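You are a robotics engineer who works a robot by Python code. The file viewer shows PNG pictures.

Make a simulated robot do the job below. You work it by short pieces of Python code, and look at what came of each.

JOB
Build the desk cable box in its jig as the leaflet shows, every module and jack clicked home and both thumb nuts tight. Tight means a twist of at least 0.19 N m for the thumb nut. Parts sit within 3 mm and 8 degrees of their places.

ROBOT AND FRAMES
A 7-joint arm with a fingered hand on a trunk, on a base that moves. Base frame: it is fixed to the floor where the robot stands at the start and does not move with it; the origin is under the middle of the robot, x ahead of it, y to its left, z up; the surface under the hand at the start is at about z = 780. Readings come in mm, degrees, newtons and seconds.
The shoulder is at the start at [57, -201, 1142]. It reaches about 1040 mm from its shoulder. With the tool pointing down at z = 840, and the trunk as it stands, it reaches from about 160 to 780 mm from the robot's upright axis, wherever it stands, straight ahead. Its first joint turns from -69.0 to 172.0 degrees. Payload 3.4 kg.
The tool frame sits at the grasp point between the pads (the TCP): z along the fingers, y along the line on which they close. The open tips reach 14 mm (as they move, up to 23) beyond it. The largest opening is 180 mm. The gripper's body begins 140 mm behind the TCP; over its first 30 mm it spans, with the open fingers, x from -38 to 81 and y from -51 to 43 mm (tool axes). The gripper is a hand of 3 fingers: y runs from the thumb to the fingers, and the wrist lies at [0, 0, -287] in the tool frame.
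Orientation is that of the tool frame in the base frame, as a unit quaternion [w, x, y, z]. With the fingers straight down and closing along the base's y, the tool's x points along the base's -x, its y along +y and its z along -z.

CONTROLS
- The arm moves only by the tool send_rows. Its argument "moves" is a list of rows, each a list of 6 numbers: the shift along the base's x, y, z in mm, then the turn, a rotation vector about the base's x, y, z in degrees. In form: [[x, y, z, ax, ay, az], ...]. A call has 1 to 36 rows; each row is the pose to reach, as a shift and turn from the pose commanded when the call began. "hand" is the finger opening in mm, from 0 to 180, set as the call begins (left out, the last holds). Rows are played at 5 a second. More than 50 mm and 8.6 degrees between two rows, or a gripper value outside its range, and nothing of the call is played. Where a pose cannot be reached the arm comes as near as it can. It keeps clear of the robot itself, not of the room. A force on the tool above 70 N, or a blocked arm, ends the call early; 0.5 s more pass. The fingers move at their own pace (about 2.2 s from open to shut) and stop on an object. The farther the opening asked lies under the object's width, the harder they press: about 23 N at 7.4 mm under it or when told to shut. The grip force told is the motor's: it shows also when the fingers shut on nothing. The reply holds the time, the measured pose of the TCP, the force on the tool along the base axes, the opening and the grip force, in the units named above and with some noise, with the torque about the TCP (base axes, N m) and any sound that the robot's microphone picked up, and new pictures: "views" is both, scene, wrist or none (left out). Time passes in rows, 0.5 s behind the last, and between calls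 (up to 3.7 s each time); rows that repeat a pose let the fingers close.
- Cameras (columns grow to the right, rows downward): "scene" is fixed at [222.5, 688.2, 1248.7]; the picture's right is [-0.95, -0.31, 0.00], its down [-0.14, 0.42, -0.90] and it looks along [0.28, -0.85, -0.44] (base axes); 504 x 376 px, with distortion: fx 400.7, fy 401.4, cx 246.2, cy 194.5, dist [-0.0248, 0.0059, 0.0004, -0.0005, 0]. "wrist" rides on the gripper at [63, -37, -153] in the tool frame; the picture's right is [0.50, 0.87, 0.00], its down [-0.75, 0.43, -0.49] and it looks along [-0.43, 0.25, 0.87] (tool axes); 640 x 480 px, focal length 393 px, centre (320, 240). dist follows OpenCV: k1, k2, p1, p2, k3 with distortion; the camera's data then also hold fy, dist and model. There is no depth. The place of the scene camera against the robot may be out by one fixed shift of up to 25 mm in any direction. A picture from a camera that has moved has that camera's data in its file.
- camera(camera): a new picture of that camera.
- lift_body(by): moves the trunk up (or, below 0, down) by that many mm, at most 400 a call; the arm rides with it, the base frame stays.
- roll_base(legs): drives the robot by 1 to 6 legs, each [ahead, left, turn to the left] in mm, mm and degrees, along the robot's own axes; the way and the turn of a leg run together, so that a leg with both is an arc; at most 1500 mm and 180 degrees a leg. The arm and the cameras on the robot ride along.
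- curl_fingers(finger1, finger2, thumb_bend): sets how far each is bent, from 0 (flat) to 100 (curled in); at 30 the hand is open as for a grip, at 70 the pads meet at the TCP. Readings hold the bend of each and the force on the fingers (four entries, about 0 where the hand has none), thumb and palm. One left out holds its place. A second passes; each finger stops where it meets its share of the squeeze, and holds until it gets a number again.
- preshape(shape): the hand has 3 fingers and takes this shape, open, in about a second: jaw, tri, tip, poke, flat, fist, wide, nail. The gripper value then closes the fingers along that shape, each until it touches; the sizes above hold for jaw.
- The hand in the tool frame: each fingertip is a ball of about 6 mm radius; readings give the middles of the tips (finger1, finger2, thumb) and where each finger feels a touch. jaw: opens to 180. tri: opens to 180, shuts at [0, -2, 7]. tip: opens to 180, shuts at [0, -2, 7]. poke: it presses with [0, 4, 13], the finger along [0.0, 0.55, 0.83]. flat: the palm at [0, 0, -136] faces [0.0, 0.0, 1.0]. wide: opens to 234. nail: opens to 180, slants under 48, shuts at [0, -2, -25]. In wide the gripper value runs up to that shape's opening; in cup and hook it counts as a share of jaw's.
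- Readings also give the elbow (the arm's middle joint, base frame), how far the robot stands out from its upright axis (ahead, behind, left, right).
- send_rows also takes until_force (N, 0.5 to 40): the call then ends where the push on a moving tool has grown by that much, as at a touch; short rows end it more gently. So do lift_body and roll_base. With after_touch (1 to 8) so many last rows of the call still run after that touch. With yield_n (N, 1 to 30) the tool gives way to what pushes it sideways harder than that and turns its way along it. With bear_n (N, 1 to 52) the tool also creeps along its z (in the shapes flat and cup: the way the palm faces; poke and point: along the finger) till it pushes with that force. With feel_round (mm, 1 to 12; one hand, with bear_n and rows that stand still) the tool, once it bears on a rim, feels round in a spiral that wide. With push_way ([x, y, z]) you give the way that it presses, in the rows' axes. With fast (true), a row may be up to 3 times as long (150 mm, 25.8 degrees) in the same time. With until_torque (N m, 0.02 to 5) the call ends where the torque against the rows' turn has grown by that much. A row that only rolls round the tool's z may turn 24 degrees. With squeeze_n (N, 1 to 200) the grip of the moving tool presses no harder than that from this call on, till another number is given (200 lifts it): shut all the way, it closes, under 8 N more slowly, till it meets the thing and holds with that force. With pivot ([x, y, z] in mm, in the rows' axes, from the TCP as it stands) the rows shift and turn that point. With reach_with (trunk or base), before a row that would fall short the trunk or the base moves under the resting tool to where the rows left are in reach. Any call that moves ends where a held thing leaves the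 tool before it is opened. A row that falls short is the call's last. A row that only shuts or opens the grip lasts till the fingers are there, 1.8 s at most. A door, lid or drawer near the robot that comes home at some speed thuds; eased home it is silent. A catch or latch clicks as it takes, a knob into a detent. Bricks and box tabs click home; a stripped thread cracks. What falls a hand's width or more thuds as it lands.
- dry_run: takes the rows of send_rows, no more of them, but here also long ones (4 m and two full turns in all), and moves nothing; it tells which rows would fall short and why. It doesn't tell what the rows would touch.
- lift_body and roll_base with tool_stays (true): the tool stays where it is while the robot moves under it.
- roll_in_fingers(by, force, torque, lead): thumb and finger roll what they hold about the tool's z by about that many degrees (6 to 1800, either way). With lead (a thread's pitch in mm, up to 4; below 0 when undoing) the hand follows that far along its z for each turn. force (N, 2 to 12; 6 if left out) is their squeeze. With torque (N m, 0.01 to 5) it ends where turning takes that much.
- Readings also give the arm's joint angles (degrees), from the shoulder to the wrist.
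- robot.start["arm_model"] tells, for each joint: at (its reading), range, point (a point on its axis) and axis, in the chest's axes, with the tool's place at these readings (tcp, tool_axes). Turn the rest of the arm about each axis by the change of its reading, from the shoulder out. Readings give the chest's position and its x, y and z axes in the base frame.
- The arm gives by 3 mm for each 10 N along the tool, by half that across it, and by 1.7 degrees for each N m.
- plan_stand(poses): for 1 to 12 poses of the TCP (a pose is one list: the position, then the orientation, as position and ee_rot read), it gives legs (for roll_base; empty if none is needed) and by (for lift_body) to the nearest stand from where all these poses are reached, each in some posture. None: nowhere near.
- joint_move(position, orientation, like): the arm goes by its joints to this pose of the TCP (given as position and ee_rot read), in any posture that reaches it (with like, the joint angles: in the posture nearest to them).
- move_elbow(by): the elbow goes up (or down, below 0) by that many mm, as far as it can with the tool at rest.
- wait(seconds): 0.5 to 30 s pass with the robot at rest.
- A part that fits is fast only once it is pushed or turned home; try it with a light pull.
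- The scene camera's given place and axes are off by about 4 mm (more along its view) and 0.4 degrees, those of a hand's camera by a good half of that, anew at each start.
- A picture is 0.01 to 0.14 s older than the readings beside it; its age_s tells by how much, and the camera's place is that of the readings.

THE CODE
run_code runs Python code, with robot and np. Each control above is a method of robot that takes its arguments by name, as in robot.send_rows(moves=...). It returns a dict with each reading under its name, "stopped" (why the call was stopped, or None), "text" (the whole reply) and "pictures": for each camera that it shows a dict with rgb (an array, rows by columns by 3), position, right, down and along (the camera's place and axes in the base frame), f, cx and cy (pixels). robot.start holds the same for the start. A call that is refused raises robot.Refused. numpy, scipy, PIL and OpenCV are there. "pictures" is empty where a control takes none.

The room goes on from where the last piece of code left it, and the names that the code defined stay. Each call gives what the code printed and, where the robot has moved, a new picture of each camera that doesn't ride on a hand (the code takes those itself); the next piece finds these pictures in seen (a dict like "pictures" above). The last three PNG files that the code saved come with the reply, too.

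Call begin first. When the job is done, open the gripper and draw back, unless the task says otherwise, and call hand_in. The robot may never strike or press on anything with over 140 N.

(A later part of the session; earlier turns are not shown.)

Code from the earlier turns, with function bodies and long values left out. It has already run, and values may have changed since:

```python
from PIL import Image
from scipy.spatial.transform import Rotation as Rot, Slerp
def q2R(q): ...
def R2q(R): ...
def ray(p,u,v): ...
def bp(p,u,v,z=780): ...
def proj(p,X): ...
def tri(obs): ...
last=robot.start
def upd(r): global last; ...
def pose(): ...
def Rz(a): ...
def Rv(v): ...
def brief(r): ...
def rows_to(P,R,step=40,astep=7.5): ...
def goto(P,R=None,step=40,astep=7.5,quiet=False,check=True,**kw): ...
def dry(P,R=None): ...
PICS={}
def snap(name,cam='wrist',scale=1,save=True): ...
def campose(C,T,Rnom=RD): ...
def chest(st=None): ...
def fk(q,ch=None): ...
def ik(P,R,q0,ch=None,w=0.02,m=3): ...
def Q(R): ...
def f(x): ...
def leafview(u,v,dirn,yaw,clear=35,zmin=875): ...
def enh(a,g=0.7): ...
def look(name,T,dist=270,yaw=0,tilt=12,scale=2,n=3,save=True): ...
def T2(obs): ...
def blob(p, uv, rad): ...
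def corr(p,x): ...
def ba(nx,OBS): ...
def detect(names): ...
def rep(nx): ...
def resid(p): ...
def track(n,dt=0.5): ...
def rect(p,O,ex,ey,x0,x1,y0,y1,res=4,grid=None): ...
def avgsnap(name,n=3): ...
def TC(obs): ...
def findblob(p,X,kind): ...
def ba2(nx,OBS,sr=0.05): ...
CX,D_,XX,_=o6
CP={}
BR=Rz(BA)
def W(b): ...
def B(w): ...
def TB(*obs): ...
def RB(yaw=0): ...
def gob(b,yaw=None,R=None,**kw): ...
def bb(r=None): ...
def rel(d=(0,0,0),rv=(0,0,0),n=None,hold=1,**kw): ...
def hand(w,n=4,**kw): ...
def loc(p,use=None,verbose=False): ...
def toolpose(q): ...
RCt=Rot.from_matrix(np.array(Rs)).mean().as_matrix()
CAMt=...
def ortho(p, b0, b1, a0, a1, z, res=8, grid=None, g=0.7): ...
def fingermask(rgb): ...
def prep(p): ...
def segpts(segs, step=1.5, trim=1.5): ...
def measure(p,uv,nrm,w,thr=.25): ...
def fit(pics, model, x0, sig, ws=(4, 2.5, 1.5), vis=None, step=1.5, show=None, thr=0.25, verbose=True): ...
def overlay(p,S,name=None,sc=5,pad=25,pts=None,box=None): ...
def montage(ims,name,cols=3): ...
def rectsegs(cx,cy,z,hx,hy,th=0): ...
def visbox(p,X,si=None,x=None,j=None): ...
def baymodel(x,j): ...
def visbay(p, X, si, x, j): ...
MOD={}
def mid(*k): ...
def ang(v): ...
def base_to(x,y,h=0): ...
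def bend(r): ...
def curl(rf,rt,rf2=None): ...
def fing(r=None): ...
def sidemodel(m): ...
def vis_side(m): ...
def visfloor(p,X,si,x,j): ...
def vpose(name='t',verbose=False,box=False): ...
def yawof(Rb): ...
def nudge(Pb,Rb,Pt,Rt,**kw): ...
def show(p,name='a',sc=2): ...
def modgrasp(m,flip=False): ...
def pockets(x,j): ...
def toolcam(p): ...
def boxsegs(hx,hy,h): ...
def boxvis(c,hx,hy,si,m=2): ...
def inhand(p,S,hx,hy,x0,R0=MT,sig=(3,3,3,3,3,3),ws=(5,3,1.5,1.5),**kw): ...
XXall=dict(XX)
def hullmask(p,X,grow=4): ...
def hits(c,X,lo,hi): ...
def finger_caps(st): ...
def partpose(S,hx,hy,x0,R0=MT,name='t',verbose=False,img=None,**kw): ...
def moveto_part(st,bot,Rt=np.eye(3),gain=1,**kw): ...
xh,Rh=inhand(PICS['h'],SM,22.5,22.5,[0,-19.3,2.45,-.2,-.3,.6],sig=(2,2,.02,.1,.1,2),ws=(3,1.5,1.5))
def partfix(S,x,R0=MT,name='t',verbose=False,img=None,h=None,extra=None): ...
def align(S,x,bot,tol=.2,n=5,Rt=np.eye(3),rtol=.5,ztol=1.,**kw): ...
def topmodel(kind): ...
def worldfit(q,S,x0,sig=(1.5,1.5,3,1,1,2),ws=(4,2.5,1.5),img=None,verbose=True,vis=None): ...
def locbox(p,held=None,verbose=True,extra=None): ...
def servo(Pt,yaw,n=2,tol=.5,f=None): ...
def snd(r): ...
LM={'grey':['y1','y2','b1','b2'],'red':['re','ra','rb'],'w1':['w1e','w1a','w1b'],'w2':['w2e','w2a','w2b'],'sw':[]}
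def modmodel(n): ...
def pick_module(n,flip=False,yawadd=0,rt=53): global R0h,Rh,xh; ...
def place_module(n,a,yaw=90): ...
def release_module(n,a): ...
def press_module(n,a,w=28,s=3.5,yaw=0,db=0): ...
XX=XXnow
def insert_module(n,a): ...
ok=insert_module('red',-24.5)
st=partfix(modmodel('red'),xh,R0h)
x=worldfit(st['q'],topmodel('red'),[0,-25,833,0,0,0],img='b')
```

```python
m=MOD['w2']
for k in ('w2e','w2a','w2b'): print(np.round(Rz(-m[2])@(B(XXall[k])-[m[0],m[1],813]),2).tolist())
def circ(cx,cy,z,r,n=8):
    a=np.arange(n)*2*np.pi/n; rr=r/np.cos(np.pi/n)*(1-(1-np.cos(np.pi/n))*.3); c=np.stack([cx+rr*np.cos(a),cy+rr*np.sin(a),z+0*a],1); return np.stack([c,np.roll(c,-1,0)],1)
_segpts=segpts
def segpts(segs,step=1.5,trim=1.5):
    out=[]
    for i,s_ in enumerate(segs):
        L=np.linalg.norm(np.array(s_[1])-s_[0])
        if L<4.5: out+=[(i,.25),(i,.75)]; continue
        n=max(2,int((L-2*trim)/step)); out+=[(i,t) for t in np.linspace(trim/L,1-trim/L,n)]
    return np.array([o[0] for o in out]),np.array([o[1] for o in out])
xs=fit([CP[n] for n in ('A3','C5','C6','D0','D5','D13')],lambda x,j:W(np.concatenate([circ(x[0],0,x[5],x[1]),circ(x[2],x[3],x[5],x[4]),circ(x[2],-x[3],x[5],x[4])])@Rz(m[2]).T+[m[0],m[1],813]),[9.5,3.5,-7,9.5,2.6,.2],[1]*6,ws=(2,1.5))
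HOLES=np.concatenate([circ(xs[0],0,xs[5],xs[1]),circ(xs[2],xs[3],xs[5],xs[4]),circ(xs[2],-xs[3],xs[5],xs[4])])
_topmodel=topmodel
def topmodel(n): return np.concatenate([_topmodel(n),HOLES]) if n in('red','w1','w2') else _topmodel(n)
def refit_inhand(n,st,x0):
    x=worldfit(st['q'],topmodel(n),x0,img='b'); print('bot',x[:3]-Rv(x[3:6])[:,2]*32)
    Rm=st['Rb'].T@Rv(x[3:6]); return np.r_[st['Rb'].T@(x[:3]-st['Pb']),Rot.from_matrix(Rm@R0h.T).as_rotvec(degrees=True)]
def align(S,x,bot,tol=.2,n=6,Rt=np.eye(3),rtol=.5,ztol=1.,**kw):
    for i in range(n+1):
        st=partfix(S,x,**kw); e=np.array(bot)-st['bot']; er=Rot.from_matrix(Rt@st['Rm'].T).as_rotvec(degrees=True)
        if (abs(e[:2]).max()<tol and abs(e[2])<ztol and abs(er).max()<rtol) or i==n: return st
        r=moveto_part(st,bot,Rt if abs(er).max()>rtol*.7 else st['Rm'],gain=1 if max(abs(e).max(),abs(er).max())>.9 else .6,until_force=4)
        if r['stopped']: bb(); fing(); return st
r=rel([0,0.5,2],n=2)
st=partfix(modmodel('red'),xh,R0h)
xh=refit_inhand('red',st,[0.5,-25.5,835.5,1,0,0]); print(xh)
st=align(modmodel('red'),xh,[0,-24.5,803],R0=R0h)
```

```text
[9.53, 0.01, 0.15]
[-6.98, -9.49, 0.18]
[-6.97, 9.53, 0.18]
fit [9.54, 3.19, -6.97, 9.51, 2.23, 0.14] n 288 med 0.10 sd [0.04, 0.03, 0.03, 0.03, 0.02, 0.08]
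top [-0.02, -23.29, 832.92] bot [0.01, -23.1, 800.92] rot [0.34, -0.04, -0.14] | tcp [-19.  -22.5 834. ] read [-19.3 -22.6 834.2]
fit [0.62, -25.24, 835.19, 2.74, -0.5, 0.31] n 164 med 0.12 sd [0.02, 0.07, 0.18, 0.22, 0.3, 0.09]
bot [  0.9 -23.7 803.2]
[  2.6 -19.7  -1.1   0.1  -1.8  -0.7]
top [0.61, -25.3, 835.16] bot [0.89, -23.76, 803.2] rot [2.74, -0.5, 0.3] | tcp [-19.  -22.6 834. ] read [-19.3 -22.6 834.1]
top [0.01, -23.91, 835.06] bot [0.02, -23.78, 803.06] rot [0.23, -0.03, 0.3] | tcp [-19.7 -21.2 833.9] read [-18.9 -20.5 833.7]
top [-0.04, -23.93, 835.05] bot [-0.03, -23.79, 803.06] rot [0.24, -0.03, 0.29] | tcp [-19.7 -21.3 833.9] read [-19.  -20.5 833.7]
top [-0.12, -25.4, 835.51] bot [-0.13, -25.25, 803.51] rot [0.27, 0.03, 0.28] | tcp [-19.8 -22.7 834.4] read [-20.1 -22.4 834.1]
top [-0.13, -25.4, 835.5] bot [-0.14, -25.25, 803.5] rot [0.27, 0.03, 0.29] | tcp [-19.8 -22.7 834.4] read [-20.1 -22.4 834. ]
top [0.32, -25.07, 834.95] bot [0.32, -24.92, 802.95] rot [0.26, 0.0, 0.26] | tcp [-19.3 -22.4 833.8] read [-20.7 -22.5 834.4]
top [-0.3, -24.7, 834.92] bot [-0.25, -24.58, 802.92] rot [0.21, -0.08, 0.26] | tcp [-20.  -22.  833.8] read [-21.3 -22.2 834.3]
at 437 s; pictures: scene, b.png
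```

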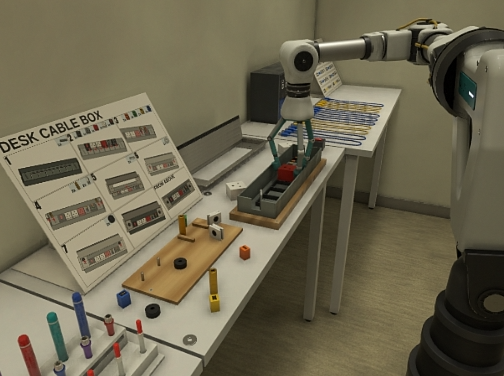

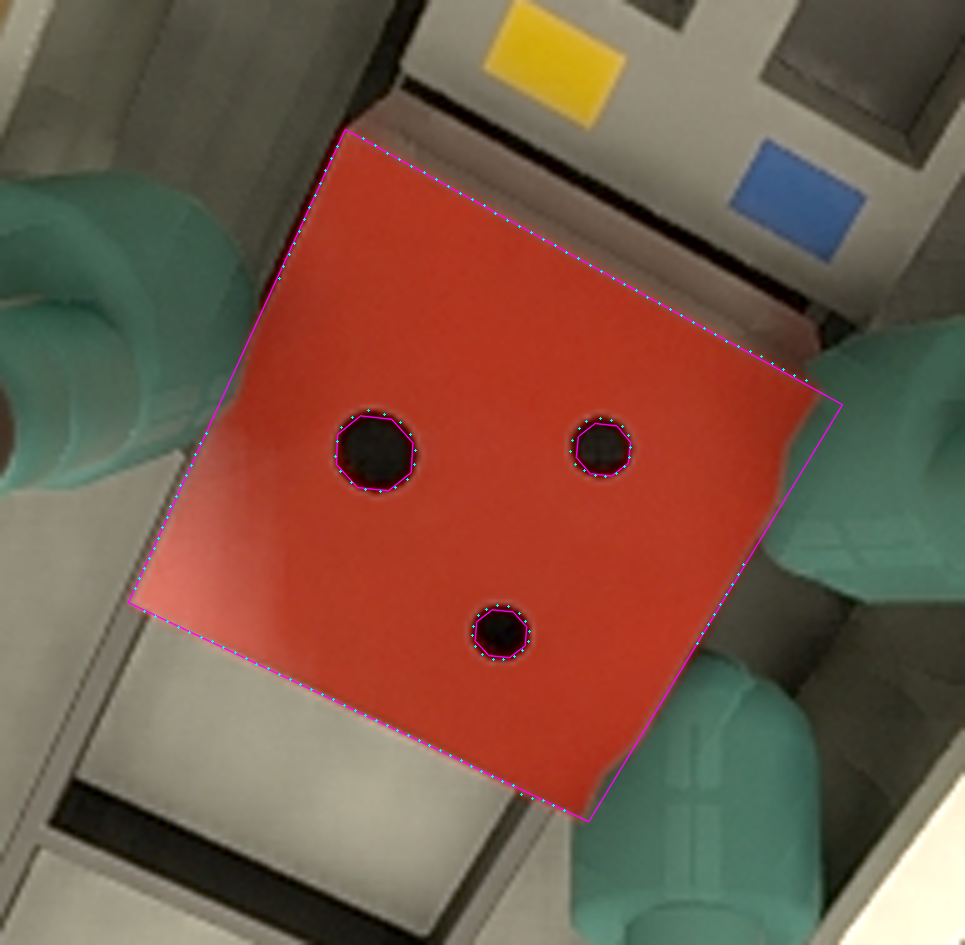

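```python
HOLES=np.concatenate([circ(9.5,0,.15,3.4),circ(-7,9.5,.15,2.45),circ(-7,-9.5,.15,2.45)])
def modmodel(n): return np.concatenate([boxsegs(22.5,22.5,32),topmodel(n)[4:]])
x2,_=inhand(PICS['t'],modmodel('red'),22.5,22.5,xh,R0h,sig=(2,2,1,2,2,2),ws=(4,3,1.5,1.5)); Image.fromarray(inhand.im).save('b.png')
x3,_=inhand(PICS['h'],modmodel('red'),22.5,22.5,[.66,-19,1.2,0,0,0],R0h,sig=(2,2,1,2,2,2),ws=(4,3,1.5,1.5))
st=partfix(modmodel('red'),x2,R0h)
```

```text
fit [2.62, -19.7, -1.09, -0.72, -1.25, -0.99] n 233 med 0.14 sd [0.04, 0.02, 0.1, 0.13, 0.06, 0.07]
fit [0.74, -19.11, 0.87, -1.39, 0.76, -0.46] n 250 med 0.08 sd [0.03, 0.02, 0.09, 0.1, 0.05, 0.06]
top [-0.3, -24.76, 834.9] bot [-0.74, -24.92, 802.9] rot [-0.28, 0.78, 0.57] | tcp [-20.  -22.  833.8] read [-21.3 -22.2 834.3]
at 437 s; pictures: scene, b.png
```

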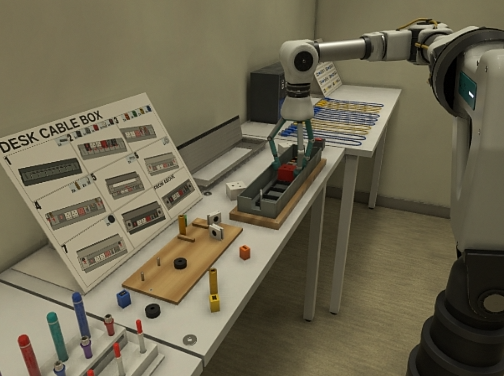

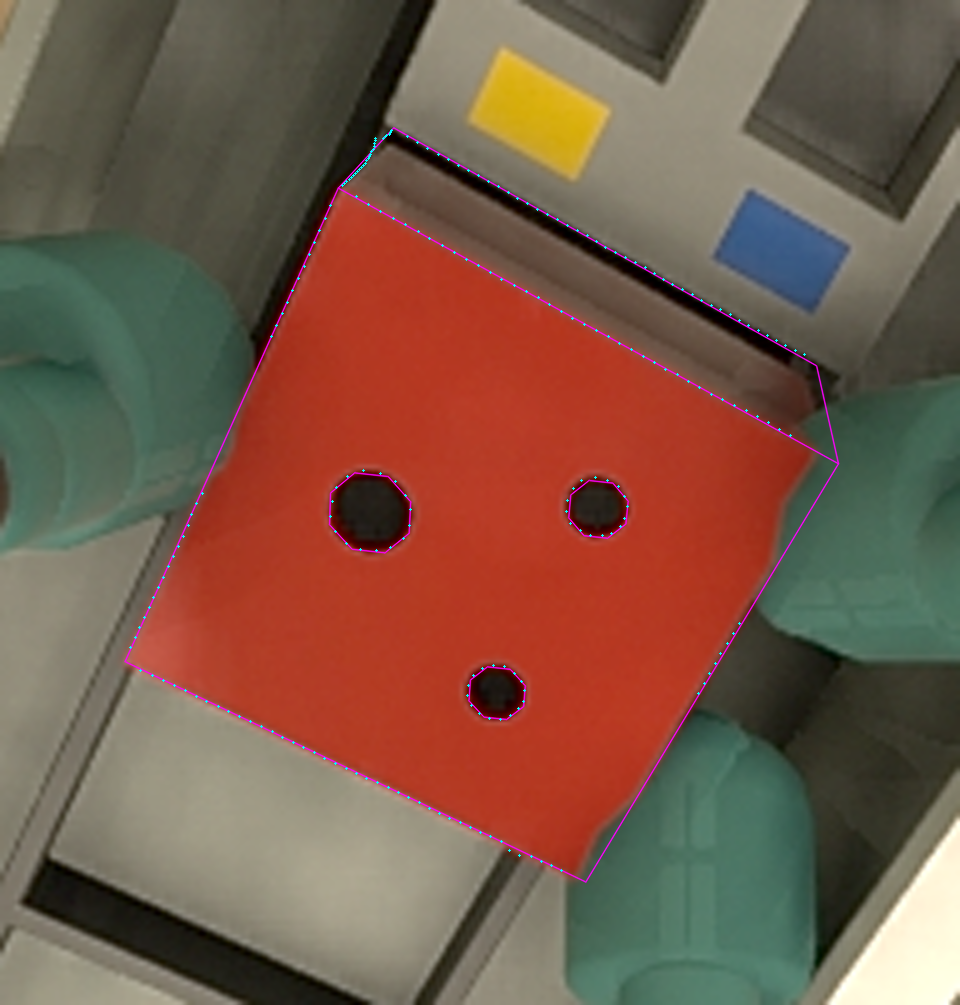

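```python
r=rel([0,0,45],n=5)
p=avgsnap('h'); x2[4]-=2
xh,Rh=inhand(p,modmodel('red'),22.5,22.5,x2,R0h,sig=(2,2,1,2,2,2),ws=(4,3,1.5,1.5)); Image.fromarray(inhand.im).save('b.png')
def descend_module(n,a):
    S=modmodel(n)
    st=partfix(S,xh,R0h)
    for z in (826,814,805.5):
        r=moveto_part(st,[0,a,z],until_force=4)
        if r['stopped']: bb(); return False
        st=partfix(S,xh,R0h)
    st=align(S,xh,[0,a,803.3],img='a',R0=R0h,tol=.25,n=8)
    return abs(st['bot'][:2]-[0,a]).max()<.35
print(descend_module('red',-24.5))
```

```text
fit [1.84, -19.59, 1.02, -1.29, -3.94, -1.14] n 250 med 0.11 sd [0.04, 0.02, 0.09, 0.11, 0.07, 0.07]
top [-0.49, -23.78, 877.09] bot [-1.2, -22.58, 845.12] rot [2.15, 1.26, 0.73] | tcp [-20.1 -21.8 878. ] read [-20.3 -22.2 877.9]
top [-0.47, -24.62, 857.53] bot [-0.57, -24.54, 825.53] rot [0.15, 0.18, -0.21] | tcp [-20.  -22.3 858. ] read [-20.4 -22.4 858.7]
top [-0.5, -24.3, 845.67] bot [-0.54, -24.24, 813.67] rot [0.11, 0.07, -0.21] | tcp [-20.1 -21.9 846.1] read [-20.4 -23.  847.1]
top [0.43, -24.62, 837.66] bot [0.47, -24.81, 805.66] rot [-0.34, -0.07, 0.32] | tcp [-19.2 -22.4 838.1] read [-18.7 -23.3 838.4]
top [0.46, -24.62, 837.71] bot [0.51, -24.8, 805.71] rot [-0.33, -0.08, 0.32] | tcp [-19.1 -22.4 838.1] read [-18.7 -23.3 838.4]
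top [-2.54, -24.48, 835.87] bot [-2.51, -24.69, 803.87] rot [-0.37, -0.05, 0.38] | tcp [-22.1 -22.3 836.3] read [-19.7 -22.3 837. ]
top [3.41, -24.77, 835.72] bot [3.6, -24.79, 803.73] rot [-0.03, -0.34, -0.2] | tcp [-16.1 -22.4 836. ] read [-16.3 -22.8 836.2]
top [0.09, -24.32, 835.23] bot [0.3, -24.35, 803.23] rot [-0.05, -0.38, -0.19] | tcp [-19.5 -22.  835.5] read [-20.4 -22.6 835.1]
top [-0.57, -24.66, 835.63] bot [-0.49, -24.39, 803.63] rot [0.49, -0.14, -0.19] | tcp [-20.1 -22.3 836. ] read [-19.4 -22.5 836.1]
top [-0.77, -24.25, 835.02] bot [-0.88, -24.33, 803.02] rot [-0.13, 0.2, -0.19] | tcp [-20.3 -21.9 835.5] read [-20.1 -22.5 835.4]
top [-0.29, -24.45, 835.64] bot [-0.37, -24.51, 803.64] rot [-0.12, 0.14, -0.19] | tcp [-19.9 -22.1 836.1] read [-20.9 -20.9 836.1]
top [0.21, -23.89, 835.67] bot [0.09, -23.96, 803.67] rot [-0.12, 0.22, -0.19] | tcp [-19.3 -21.5 836.2] read [-19.5 -21.5 836.7]
top [0.21, -23.87, 835.67] bot [0.09, -23.93, 803.67] rot [-0.11, 0.22, -0.19] | tcp [-19.3 -21.5 836.2] read [-19.5 -21.5 836.7]
False
at 455 s; pictures: scene, b.png, a.png
```

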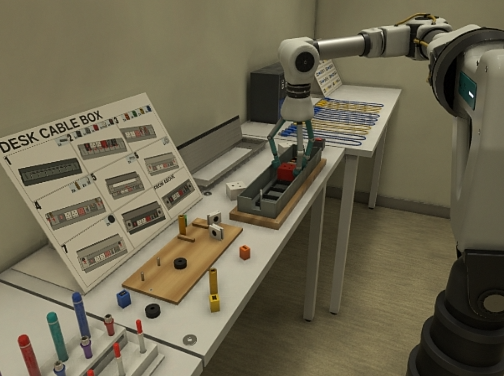

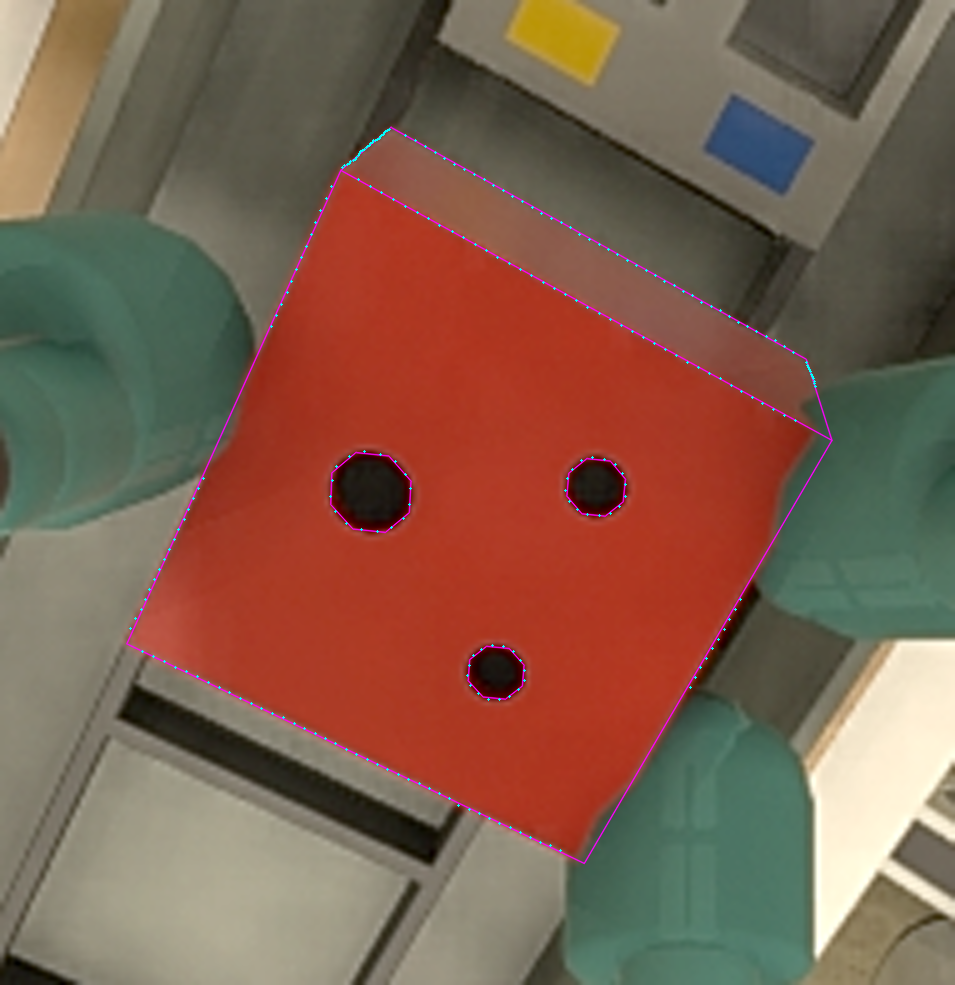

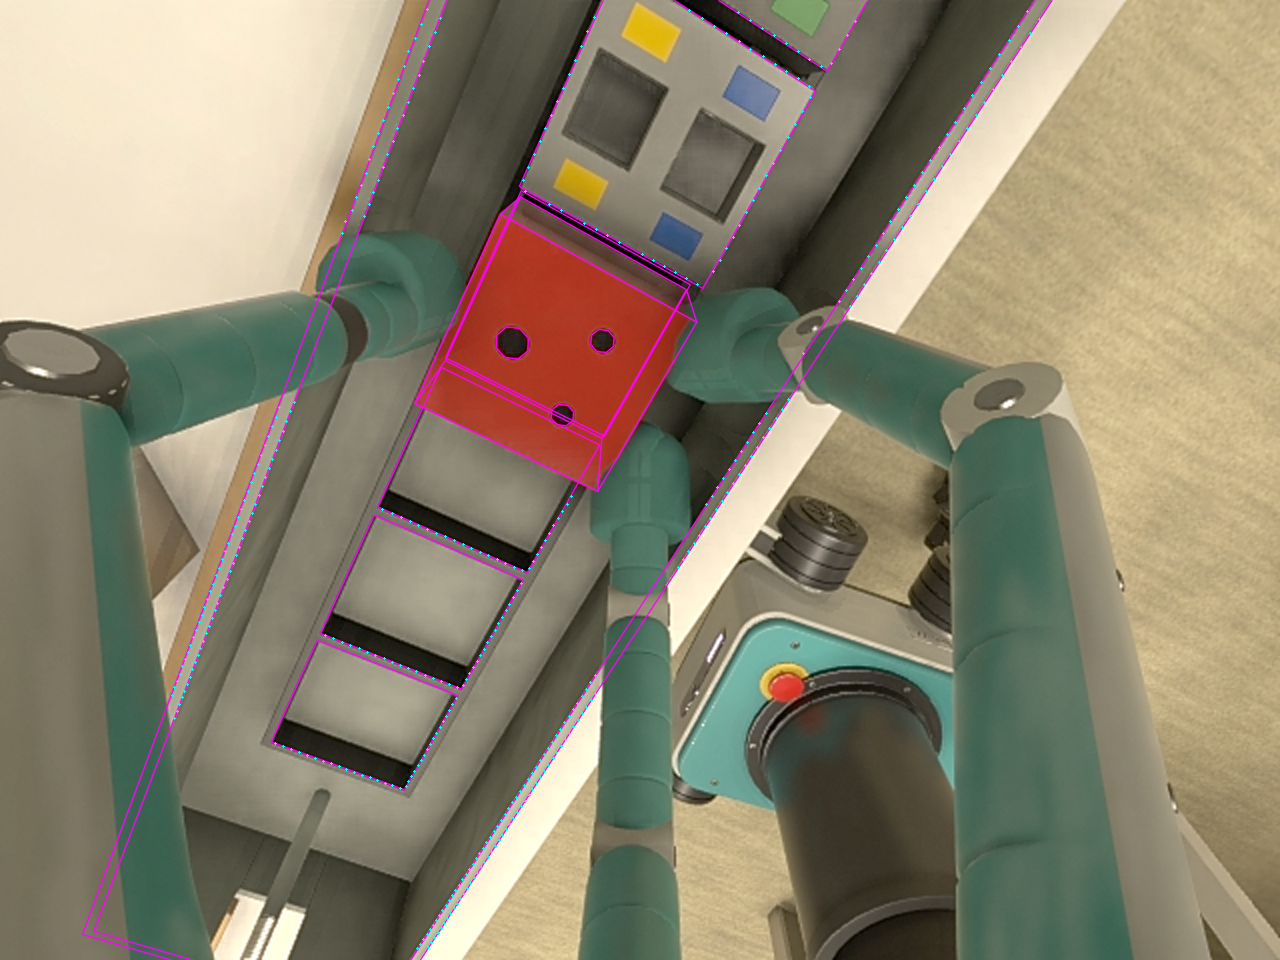

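```python
def rows(L,**kw):
    return upd(robot.send_rows(moves=[list(BR@np.array(d[:3],float))+list(BR@np.array(d[3:],float) if len(d)>3 else [0,0,0]) for d in L],**kw))
def wiggle(e,dz,rad=.8,n=8,turns=1,**kw):
    L=[[e[0],e[1],dz*.4],[e[0],e[1],dz*.7],[e[0],e[1],dz]]
    L+=[[e[0]+rad*np.cos(t),e[1]+rad*np.sin(t),dz] for t in np.arange(n*turns+1)*2*np.pi/n]
    L+=[[e[0],e[1],dz]]*2
    return rows(L,**kw)
# a coarse search makes the box fit safe against the rim's double edge
def edgescore(q,X,nrm_pts,offs):
    pass
_locbox1=locbox
def locbox(p,held=None,verbose=True,extra=None):
    best=None
    Rc=np.stack([p['right'],p['down'],p['along']],1); Rt=Rc@RCt.T
    alt=np.array(p['state']['position'])+Rt@CAMt
    for k,c0 in enumerate([(p['position']+alt)/2,(p['position']+alt)/2+BR@[1.3,0,0],(p['position']+alt)/2-BR@[1.3,0,0]]):
        pp=dict(p); pp['position']=c0
        o=_locbox1(pp,held,False,extra)
        si,t,m,nrm,w=fit.data[0]; S=locbox.S; X=S[si,0]+(S[si,1]-S[si,0])*t[:,None]
        sc=(abs(((proj(o,X)-m)*nrm).sum(1))<.45).sum()
        if best is None or sc>best[0]: best=(sc,o,locbox.pts,len(si))
        if k==0 and sc>.8*len(si) and np.linalg.norm(o['position']-corr(pp,CX)['position'])<1.3: break
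    locbox.pts=best[2]
    if verbose: print('locbox inliers',best[0],best[3],'shift',best[1]['position']-corr(p,CX)['position'])
    return best[1]
def insert_module(n,a):
    S=modmodel(n)
    st=partfix(S,xh,R0h,verbose=True); e=np.array([0,a,799.9])-st['bot']
    r=wiggle(e[:2]*.8,e[2]); bb(); fing()
    st=partfix(S,xh,R0h)
    x=worldfit(st['q'],topmodel(n),np.r_[st['top'],0,0,0],img='b')
    return st,x
st,x=insert_module('red',-24.5)
```

```text
locbox inliers 388 445 shift [ 0.4 -0.6  0.8]
top [0.21, -23.88, 835.67] bot [0.09, -23.94, 803.67] rot [-0.11, 0.22, -0.19] | tcp [-19.3 -21.5 836.2] read [-19.5 -21.5 836.7]
B [-18.4 -22.6 833.5] yaw 88.6 lean [ 1.1 -4.1] F [-0.2 -0.4  0. ] T [0.02, 0.03, 0.0] w 40.6 g 4.3 ff [2.0, 2.3, 0.1, 0.0, 4.3, 0.1] | stop: None []
  tips [[14.3, 9.1, 6.8], [-7.9, 8.6, 6.4], [0.2, -45.2, 7.0]] touch [[14.3, 3.2, 6.7], [-8.3, 4.0, 5.7], [0.4, -41.4, 6.3]] ff [2.0, 2.3, 0.1, 0.0, 4.3, 0.1] g 4.3
top [0.38, -25.32, 831.53] bot [0.23, -25.38, 799.53] rot [-0.11, 0.25, -0.15] | tcp [-19.2 -23.  832. ] read [-18.5 -22.4 833.4]
fit [-0.13, -24.66, 833.67, -1.83, 0.18, -1.07] n 162 med 0.10 sd [0.02, 0.05, 0.17, 0.21, 0.29, 0.08]
at 460 s; pictures: scene, b.png
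```

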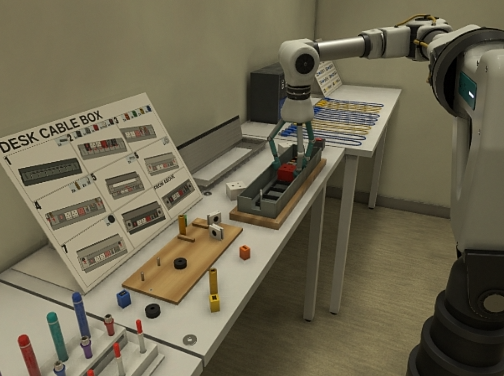

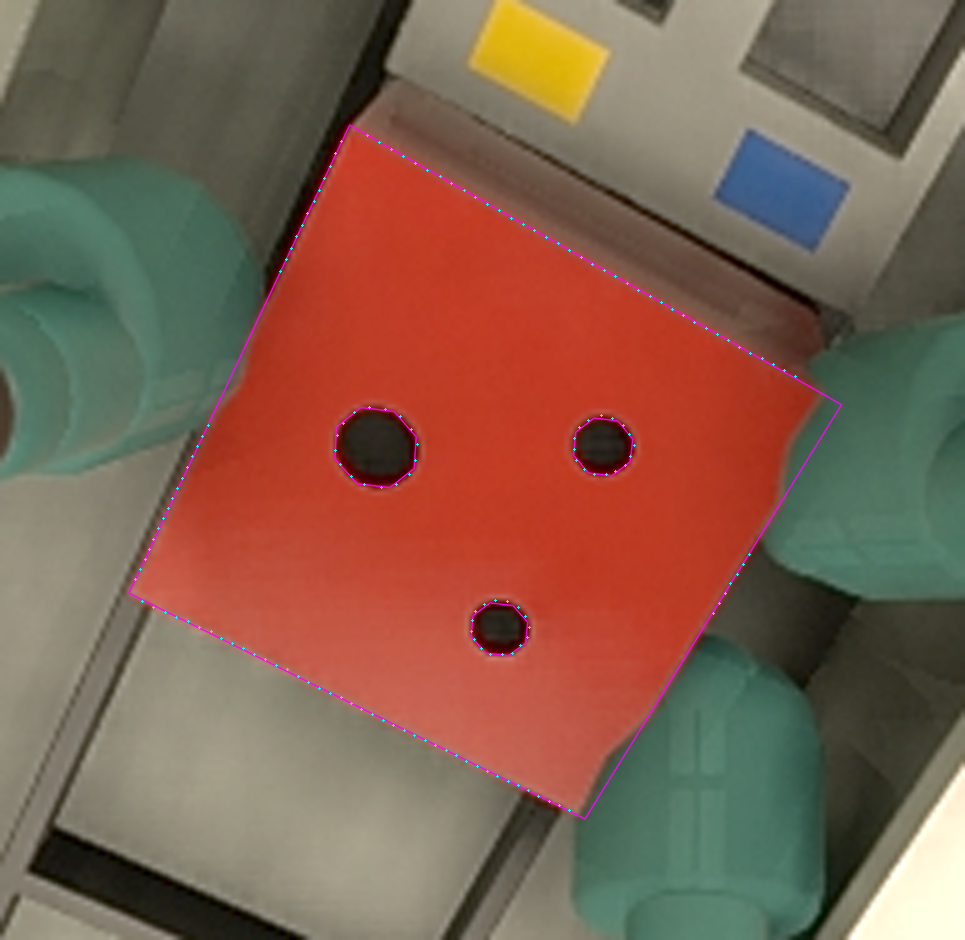

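```python
def lookmod(n,a,z=833,img='b'):
    p=avgsnap('t'); q=locbox(p,modmodel(n)@(Rv(xh[3:6])@R0h).T+xh[:3],False)
    x=worldfit(q,topmodel(n),[0,a,z,0,0,0],sig=(1.5,1.5,3,2,2,2),img=img); print('bot',x[:3]-Rv(x[3:6])[:,2]*32,'tcp',B(toolpose(q)[0])); return x
r=rel([0,1.6,0],(0,0,.8),n=3); bb()
x=lookmod('red',-23.5)
```

```text
B [-19.2 -21.2 832.2] yaw 89.7 lean [ 1.  -4.1] F [ 0.2 -1.4 -0.7] T [-0.05, -0.02, 0.0] w 40.5 g 5.3 ff [2.4, 2.3, 0.0, 0.1, 5.1, 0.1] | stop: None []
fit [-0.09, -21.93, 833.15, -4.7, 0.0, 0.04] n 162 med 0.08 sd [0.02, 0.05, 0.17, 0.19, 0.27, 0.08]
bot [ -0.1 -24.6 801.3] tcp [-19.2 -20.8 832. ]
at 461 s; pictures: scene, b.png
```

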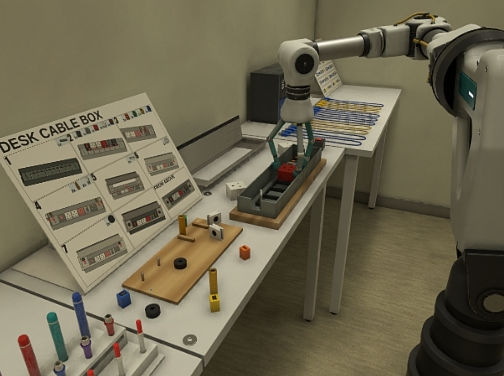

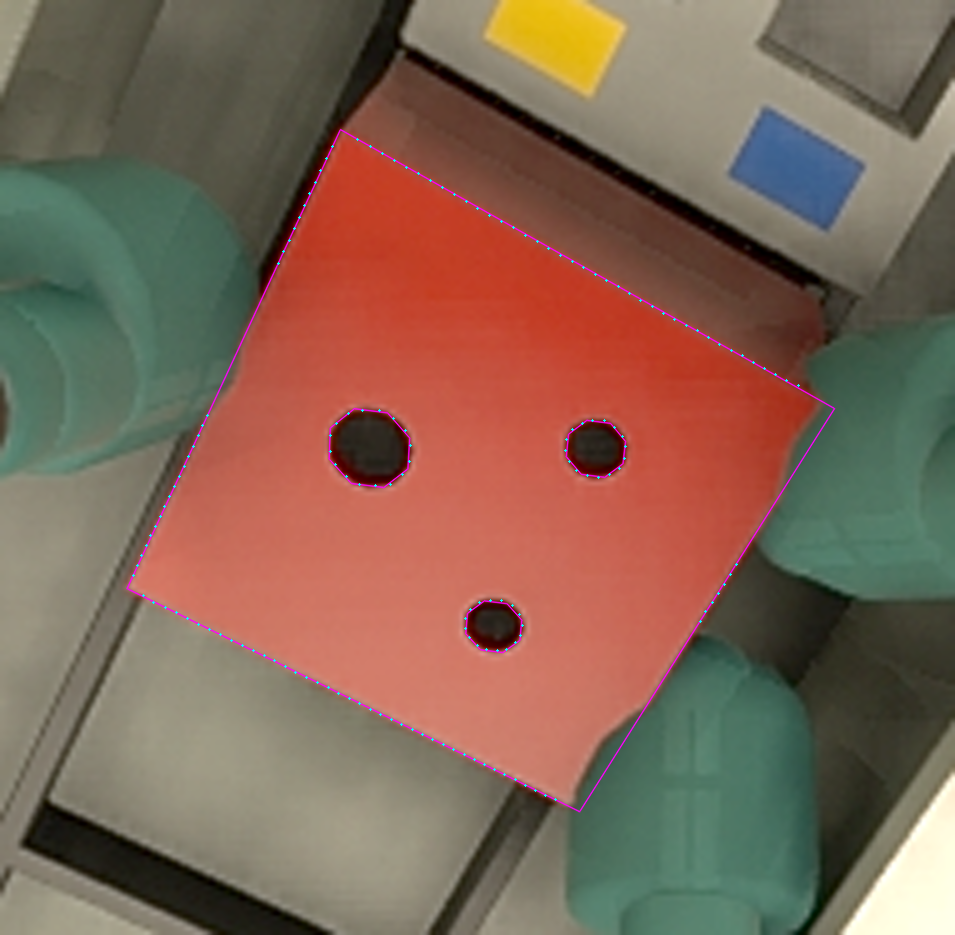

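```python
piv=np.array([0,-2.1,799.5]); Pb=np.array([-19.2,-20.8,832.]); dR=Rv([4.4,0,0])
d=piv+dR@(Pb-piv)-Pb+[0,0.2,-0.5]; print(d)
r=rel(d,(4.4,0,0),n=6); bb()
x=lookmod('red',-24.3,831)
r=rel([0,0,-2],n=4,until_force=3); bb(); fing()
x=lookmod('red',-24.3,831)
```

```text
[ 0.  -2.2 -2. ]
B [-19.3 -23.8 831.3] yaw 89.7 lean [1.3 0.6] F [ 0.4 -0.6  0.9] T [-0.01, -0.01, -0.03] w 41.4 g 2.0 ff [1.4, 0.4, 0.0, 0.0, 2.6, 0.0] | stop: None []
fit [-0.5, -23.63, 831.99, -2.55, -1.01, -0.65] n 165 med 0.06 sd [0.02, 0.06, 0.16, 0.17, 0.26, 0.08]
bot [  0.1 -25.1 800. ] tcp [-19.2 -23.  830.7]
B [-19.4 -23.3 830.9] yaw 89.6 lean [1.3 0.6] F [-0.6  1.1  2. ] T [-0.01, -0.04, -0.03] w 40.7 g 5.6 ff [2.9, 2.8, 0.0, 0.1, 4.7, 0.0] | stop: stopped in row 4: the force on the tool changed by as much as was asked; the commanded pose now lies on the row's line, as far along as the tool got []
  tips [[14.7, 7.6, 8.1], [-16.7, 9.3, 8.1], [0.3, -45.8, 7.9]] touch [[15.7, 2.7, 7.8], [-16.9, 3.9, 7.8], [-0.2, -41.0, 7.6]] ff [2.9, 2.8, 0.0, 0.1, 4.7, 0.0] g 5.6
fit [-0.15, -24.31, 831.94, -1.45, -0.36, 1.07] n 167 med 0.06 sd [0.02, 0.06, 0.15, 0.18, 0.29, 0.08]
bot [  0.1 -25.1 800. ] tcp [-19.  -22.2 830.4]
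at 466 s; pictures: scene, b.png
```

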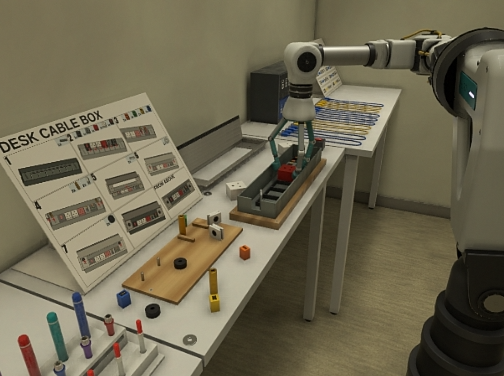

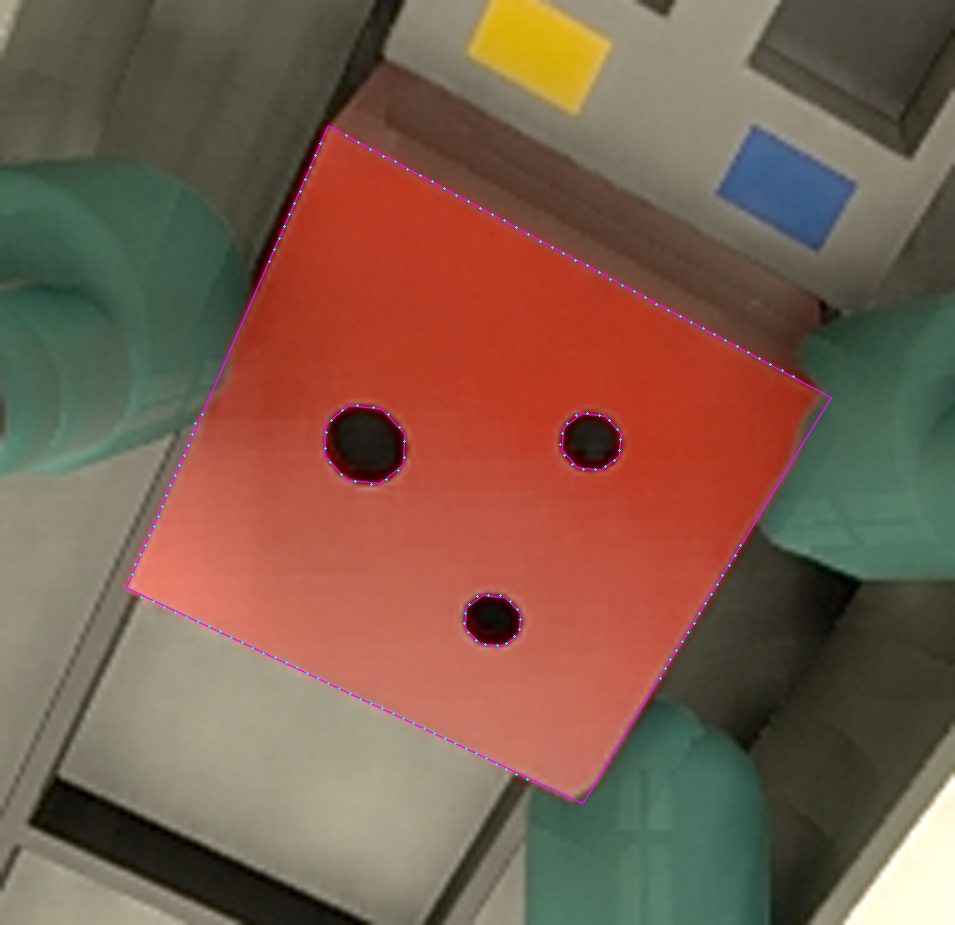

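```python
r=curl(20,50); bb(); fing()
r=rel([0,0,35],n=4)
p=avgsnap('t'); q1=locbox(p)
gob([0,-21,885],45); hand(28,6); gob([0,-21,885],0)
p=avgsnap('t'); q2=locbox(p)
x=worldfit([q2,q1],topmodel('red'),[0,-24.4,832,-1,0,1],sig=(1.5,1.5,3,2,2,2),img='b'); print('bot',x[:3]-Rv(x[3:6])[:,2]*32)
```

```text
B [-19.1 -22.8 830. ] yaw 89.7 lean [1.3 0.6] F [-0.4  0.5  0.3] T [-0.01, 0.01, -0.01] w 50.6 g 0.0 ff [0.1, 0.1, 0.0, 0.1, 0.0, 0.0] | stop: None []
  tips [[19.7, 11.2, 8.1], [-18.7, 10.9, 7.4], [-0.1, -51.8, 8.3]] touch None ff [0.1, 0.1, 0.0, 0.1, 0.0, 0.0] g 0.0
locbox inliers 446 570 shift [-0.3 -0.5 -0.7]
locbox inliers 507 570 shift [ 0.9 -0.4  0.8]
fit [-0.06, -24.2, 831.51, -0.93, -0.87, 0.83] n 362 med 0.14 sd [0.02, 0.02, 0.07, 0.16, 0.19, 0.07]
bot [  0.4 -24.7 799.5]
at 475 s; pictures: scene, b.png
```

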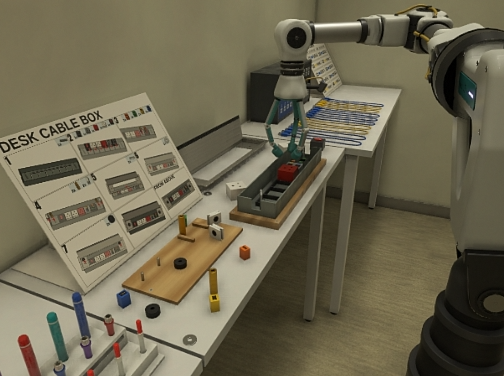

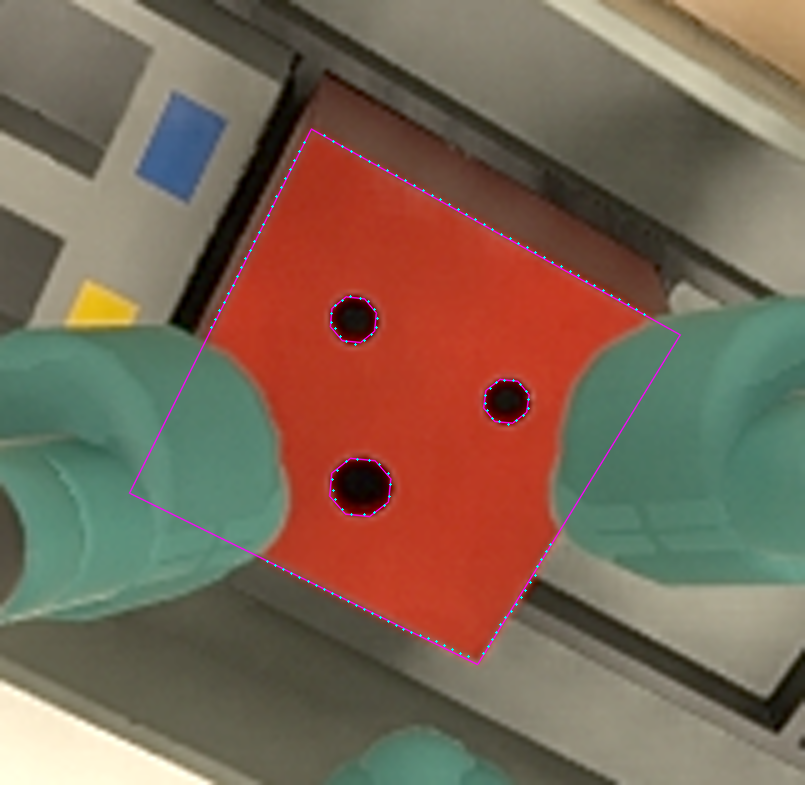

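```python
print(press_module('red',-24.5,s=0))
```

```text
servo [  0.1 -24.7 849.1]
B [  0.1 -25.  843.5] yaw 0.3 lean [ 0.1 -0.1] F [-0.1  0.8  0.2] T [0.01, -0.03, 0.05] w 28.7 g 0.0 ff [0.1, 0.7, 0.1, 0.1, 0.0, 0.0] | stop: stopped in row 8: the force on the tool changed by as much as was asked; the commanded pose now lies on the row's line, as far along as the tool got []
  tips [[18.0, 9.9, 6.9], [-17.1, 10.4, 6.9], [-0.3, -20.3, 7.0]] touch [None, [-19.1, 7.5, 15.6], None] ff [0.1, 0.7, 0.1, 0.1, 0.0, 0.0] g 0.0
  z 843.4 [1.1 0.1 3.2] []
  z 843.5 [0.1 1.2 2.4] []
  z 841.8 [-0.2  0.4  4.4] []
  z 841.8 [-1.5 -1.2  7.1] []
  z 838.7 [ 0.6 -6.1  6.1] []
  z 838.8 [ 0.2 -1.7 10.2] []
  z 838.8 [-1.4 -2.3 12.9] []
  z 839.9 [-0.6 -0.7 14.7] []
  z 836.2 [ 0.4 -1.5 12.1] ['heard: snap']
  z 835.6 [ 0.8 -0.4 12.6] []
fit [-0.31, -23.86, 823.78, -1.68, -0.7, 0.13] n 148 med 0.10 sd [0.12, 0.06, 0.46, 0.48, 0.43, 0.11]
True
at 496 s; pictures: scene, a.png
```

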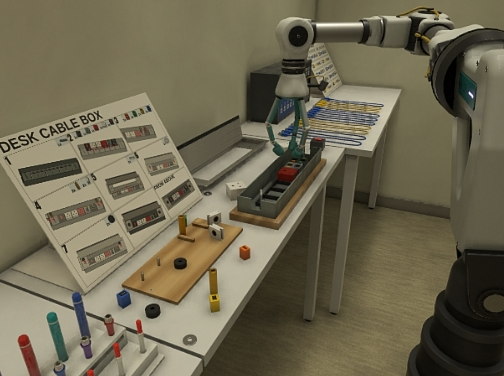

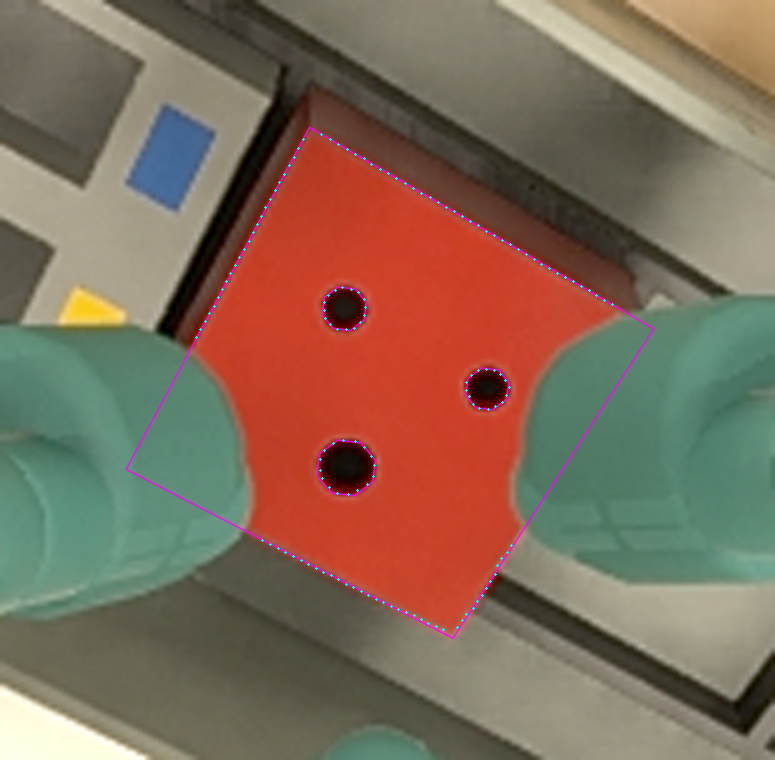

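```python
gob([60,60,920],90); gob([100,100,920],180)
Pg,yw=modgrasp(MOD['w2'],True); print(Pg,yw,last['joint angles'])
dry(W([Pg[0],Pg[1],900]),RB(yw)); dry(W(Pg),RB(yw)); dry(W([19,24.5,830]),RB(270))
print(ik(W(Pg),RB(180),np.array(last['joint angles'])))
```

```text
[114.3 113.4 815. ] 312.9396025782943 [-41.3, 123.8, 43.0, 99.2, -69.5, 76.9, -51.8]
would fall short: row 18 (row 18: joint 1, 7 at its end (1 is at the shoulder); short by 2.0 mm and 9.0 degrees; another posture of the arm reaches the last pose; with reach_with the robot looks for a place from which the rows are in reach)
fingertips at the last pose, as now bent (base frame): [[549.0, -170.0, 891.0], [570.0, -200.0, 892.0], [535.0, -203.0, 892.0]]
would fall short: row 18 (row 18: joint 1, 7 at its end (1 is at the shoulder); short by 7.0 mm and 9.0 degrees; another posture of the arm reaches the last pose; with reach_with the robot looks for a place from which the rows are in reach)
fingertips at the last pose, as now bent (base frame): [[549.0, -170.0, 806.0], [570.0, -200.0, 807.0], [535.0, -203.0, 807.0]]
every row is in reach
fingertips at the last pose, as now bent (base frame): [[459.0, -251.0, 821.0], [454.0, -287.0, 822.0], [426.0, -265.0, 822.0]]
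(array([-53.6, 127.2,  41.1,  96.5, -73.9,  64.6, -50.7]), np.float64(0.0014319420437774197))
at 502 s; pictures: scene
```

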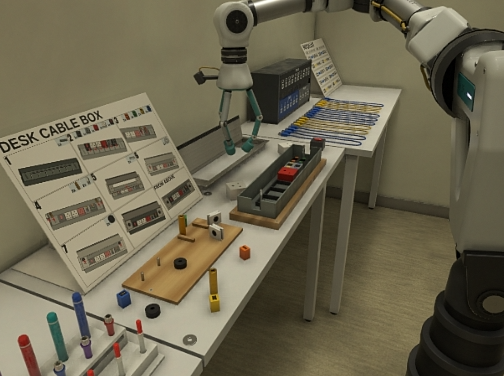

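```python
def chest_at(x,y,h):
    bx,by,bh=last['robot x, y, heading']; c,Cr=chest(); Rr=Rz(h-bh)
    return Rr@(c-[bx,by,0])+[x,y,0],Rr@Cr
for b in ((10,90,0),(10,40,20),(10,0,25),(10,60,30),(10,-60,35)):
    ch=chest_at(*b); o=[]
    for P,y in ((Pg,yw),([19,24.5,830],270),([0,24.5,835],180)):
        q,e=ik(W(P),RB(y),np.array([-30,110,40,100,-75,80,-130.]),ch); o.append((q.round().tolist(),round(float(e),1)))
    print(b,o)
```

```text
(10, 90, 0) [([-63.0, 124.0, 57.0, 102.0, -87.0, 72.0, -169.0], 32.3), ([-38.0, 105.0, 33.0, 113.0, -85.0, 75.0, -141.0], 0.0), ([-34.0, 102.0, 32.0, 116.0, -86.0, 77.0, -50.0], 0.0)]
(10, 40, 20) [([-42.0, 97.0, 39.0, 111.0, -90.0, 79.0, -169.0], 6.7), ([-45.0, 68.0, 58.0, 125.0, -99.0, 100.0, -137.0], 0.0), ([-43.0, 65.0, 58.0, 128.0, -100.0, 104.0, -47.0], 0.0)]
(10, 0, 25) [([-35.0, 93.0, 33.0, 113.0, -91.0, 81.0, -166.0], 0.0), ([-47.0, 65.0, 60.0, 129.0, -99.0, 102.0, -132.0], 0.0), ([-44.0, 62.0, 60.0, 132.0, -100.0, 105.0, -41.0], 0.0)]
(10, 60, 30) [([-63.0, 77.0, 67.0, 116.0, -98.0, 90.0, -169.0], 23.8), ([-57.0, 50.0, 75.0, 125.0, -100.0, 103.0, -146.0], 0.0), ([-52.0, 47.0, 75.0, 128.0, -102.0, 109.0, -57.0], 0.0)]
(10, -60, 35) [([-38.0, 81.0, 43.0, 118.0, -97.0, 90.0, -159.0], 0.0), ([-51.0, 57.0, 66.0, 135.0, -100.0, 104.0, -124.0], 0.0), ([-47.0, 54.0, 65.0, 138.0, -100.0, 108.0, -33.0], 0.0)]
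at 502 s; pictures: none, as the robot has not moved
```

```python
m=MOD['w2'].copy(); m2=m.copy(); m2[2]+=90
Pg,yw=modgrasp(m2); print(Pg,yw)
gob([Pg[0],Pg[1],900],yw); curl(24,53); gob([Pg[0],Pg[1],836],yw)
q,Pb,Rb=vpose(verbose=True); print(Pb)
r=nudge(Pb,Rb,Pg,BR.T@RB(yw),until_force=3,squeeze_n=14); bb()
assert not r['stopped']
for k in LM['w2']: XX.pop(k,None)
r=curl(14,43); fing()
r=rel([0,0,12],n=3); bb()
Pn,yn=modgrasp(np.array([120,100,90.]))
gob([Pn[0],Pn[1],827],yn,step=10,astep=5); bb(); fing()
r=rel([0,0,-14],n=10,until_force=2); bb(); fing()
r=curl(22,52); fing()
r=rel([0,0,40],n=4)
q,Pb,Rb=vpose(verbose=True)
x=worldfit(q,topmodel('w2'),[120,100,813,0,0,0],sig=(3,3,.05,.02,.02,4),ws=(8,5,2.5,1.5),img='a'); MOD['w2']=x[[0,1,5]]
```

```text
[113.3  85.8 815. ] 222.93960257829428
loc ['w2e', 'w2a', 'w2b'] [-0.9  0.8  0.1] res 0.06
[113.4  87.6 835.2]
B [113.   85.1 816.5] yaw -137.0 lean [ 0.2 -0.1] F [-0.6 -0.5 -0.2] T [-0.0, 0.03, -0.03] w 54.0 g 0.1 ff [0.1, 0.0, 0.0, 0.1, 0.1, 0.1] | stop: None []
  tips [[12.8, 6.6, 7.1], [-11.9, 8.1, 7.0], [0.4, -46.1, 7.3]] touch [[12.8, 3.0, 7.1], [-12.7, 3.4, 7.2], [0.0, -42.0, 8.1]] ff [3.1, 3.6, 0.0, 0.0, 6.7, 0.0] g 6.6
B [113.3  84.6 827.6] yaw -137.0 lean [ 0.2 -0.1] F [ 0.5 -0.4 -0.2] T [-0.03, -0.0, 0.03] w 39.8 g 6.5 ff [3.1, 3.6, 0.1, 0.0, 6.7, 0.0] | stop: None []
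B [118.4  81.5 827.7] yaw -179.8 lean [-0.2  0.2] F [-0.7  0.5  0.3] T [0.01, 0.02, 0.0] w 39.8 g 7.1 ff [3.2, 3.6, 0.0, 0.0, 6.6, 0.0] | stop: None []
  tips [[12.8, 6.6, 7.1], [-11.9, 8.1, 7.0], [0.4, -46.1, 7.3]] touch [[13.5, 4.0, 7.6], [-12.7, 3.0, 6.8], [0.8, -41.4, 8.9]] ff [3.2, 3.6, 0.0, 0.0, 6.6, 0.0] g 7.1
B [119.7  79.  814.9] yaw -179.8 lean [-0.3  0.4] F [-0.8  0.4  1.5] T [0.07, 0.02, -0.04] w 39.7 g 6.7 ff [3.2, 3.5, 0.1, 0.0, 6.9, 0.0] | stop: stopped in row 11: the force on the tool changed by as much as was asked; the commanded pose now lies on the row's line, as far along as the tool got []
  tips [[12.8, 6.6, 7.1], [-11.9, 8.1, 7.0], [-0.5, -45.9, 7.0]] touch [[12.6, 2.6, 8.0], [-11.6, 3.7, 6.6], [0.1, -42.9, 7.7]] ff [3.2, 3.5, 0.1, 0.0, 6.9, 0.0] g 6.7
  tips [[21.2, 12.2, 7.2], [-22.2, 13.3, 7.1], [-0.1, -54.1, 8.0]] touch None ff [0.0, 0.1, 0.0, 0.1, 0.0, 0.1] g 0.0
loc ['s3'] [-0.1 -0.9 -0.3] res 0.00
fit [120.14, 99.9, 813.08, -0.0, 0.01, 0.81] n 190 med 0.14 sd [0.02, 0.02, 0.05, 0.02, 0.02, 0.08]
at 518 s; pictures: scene, a.png
```

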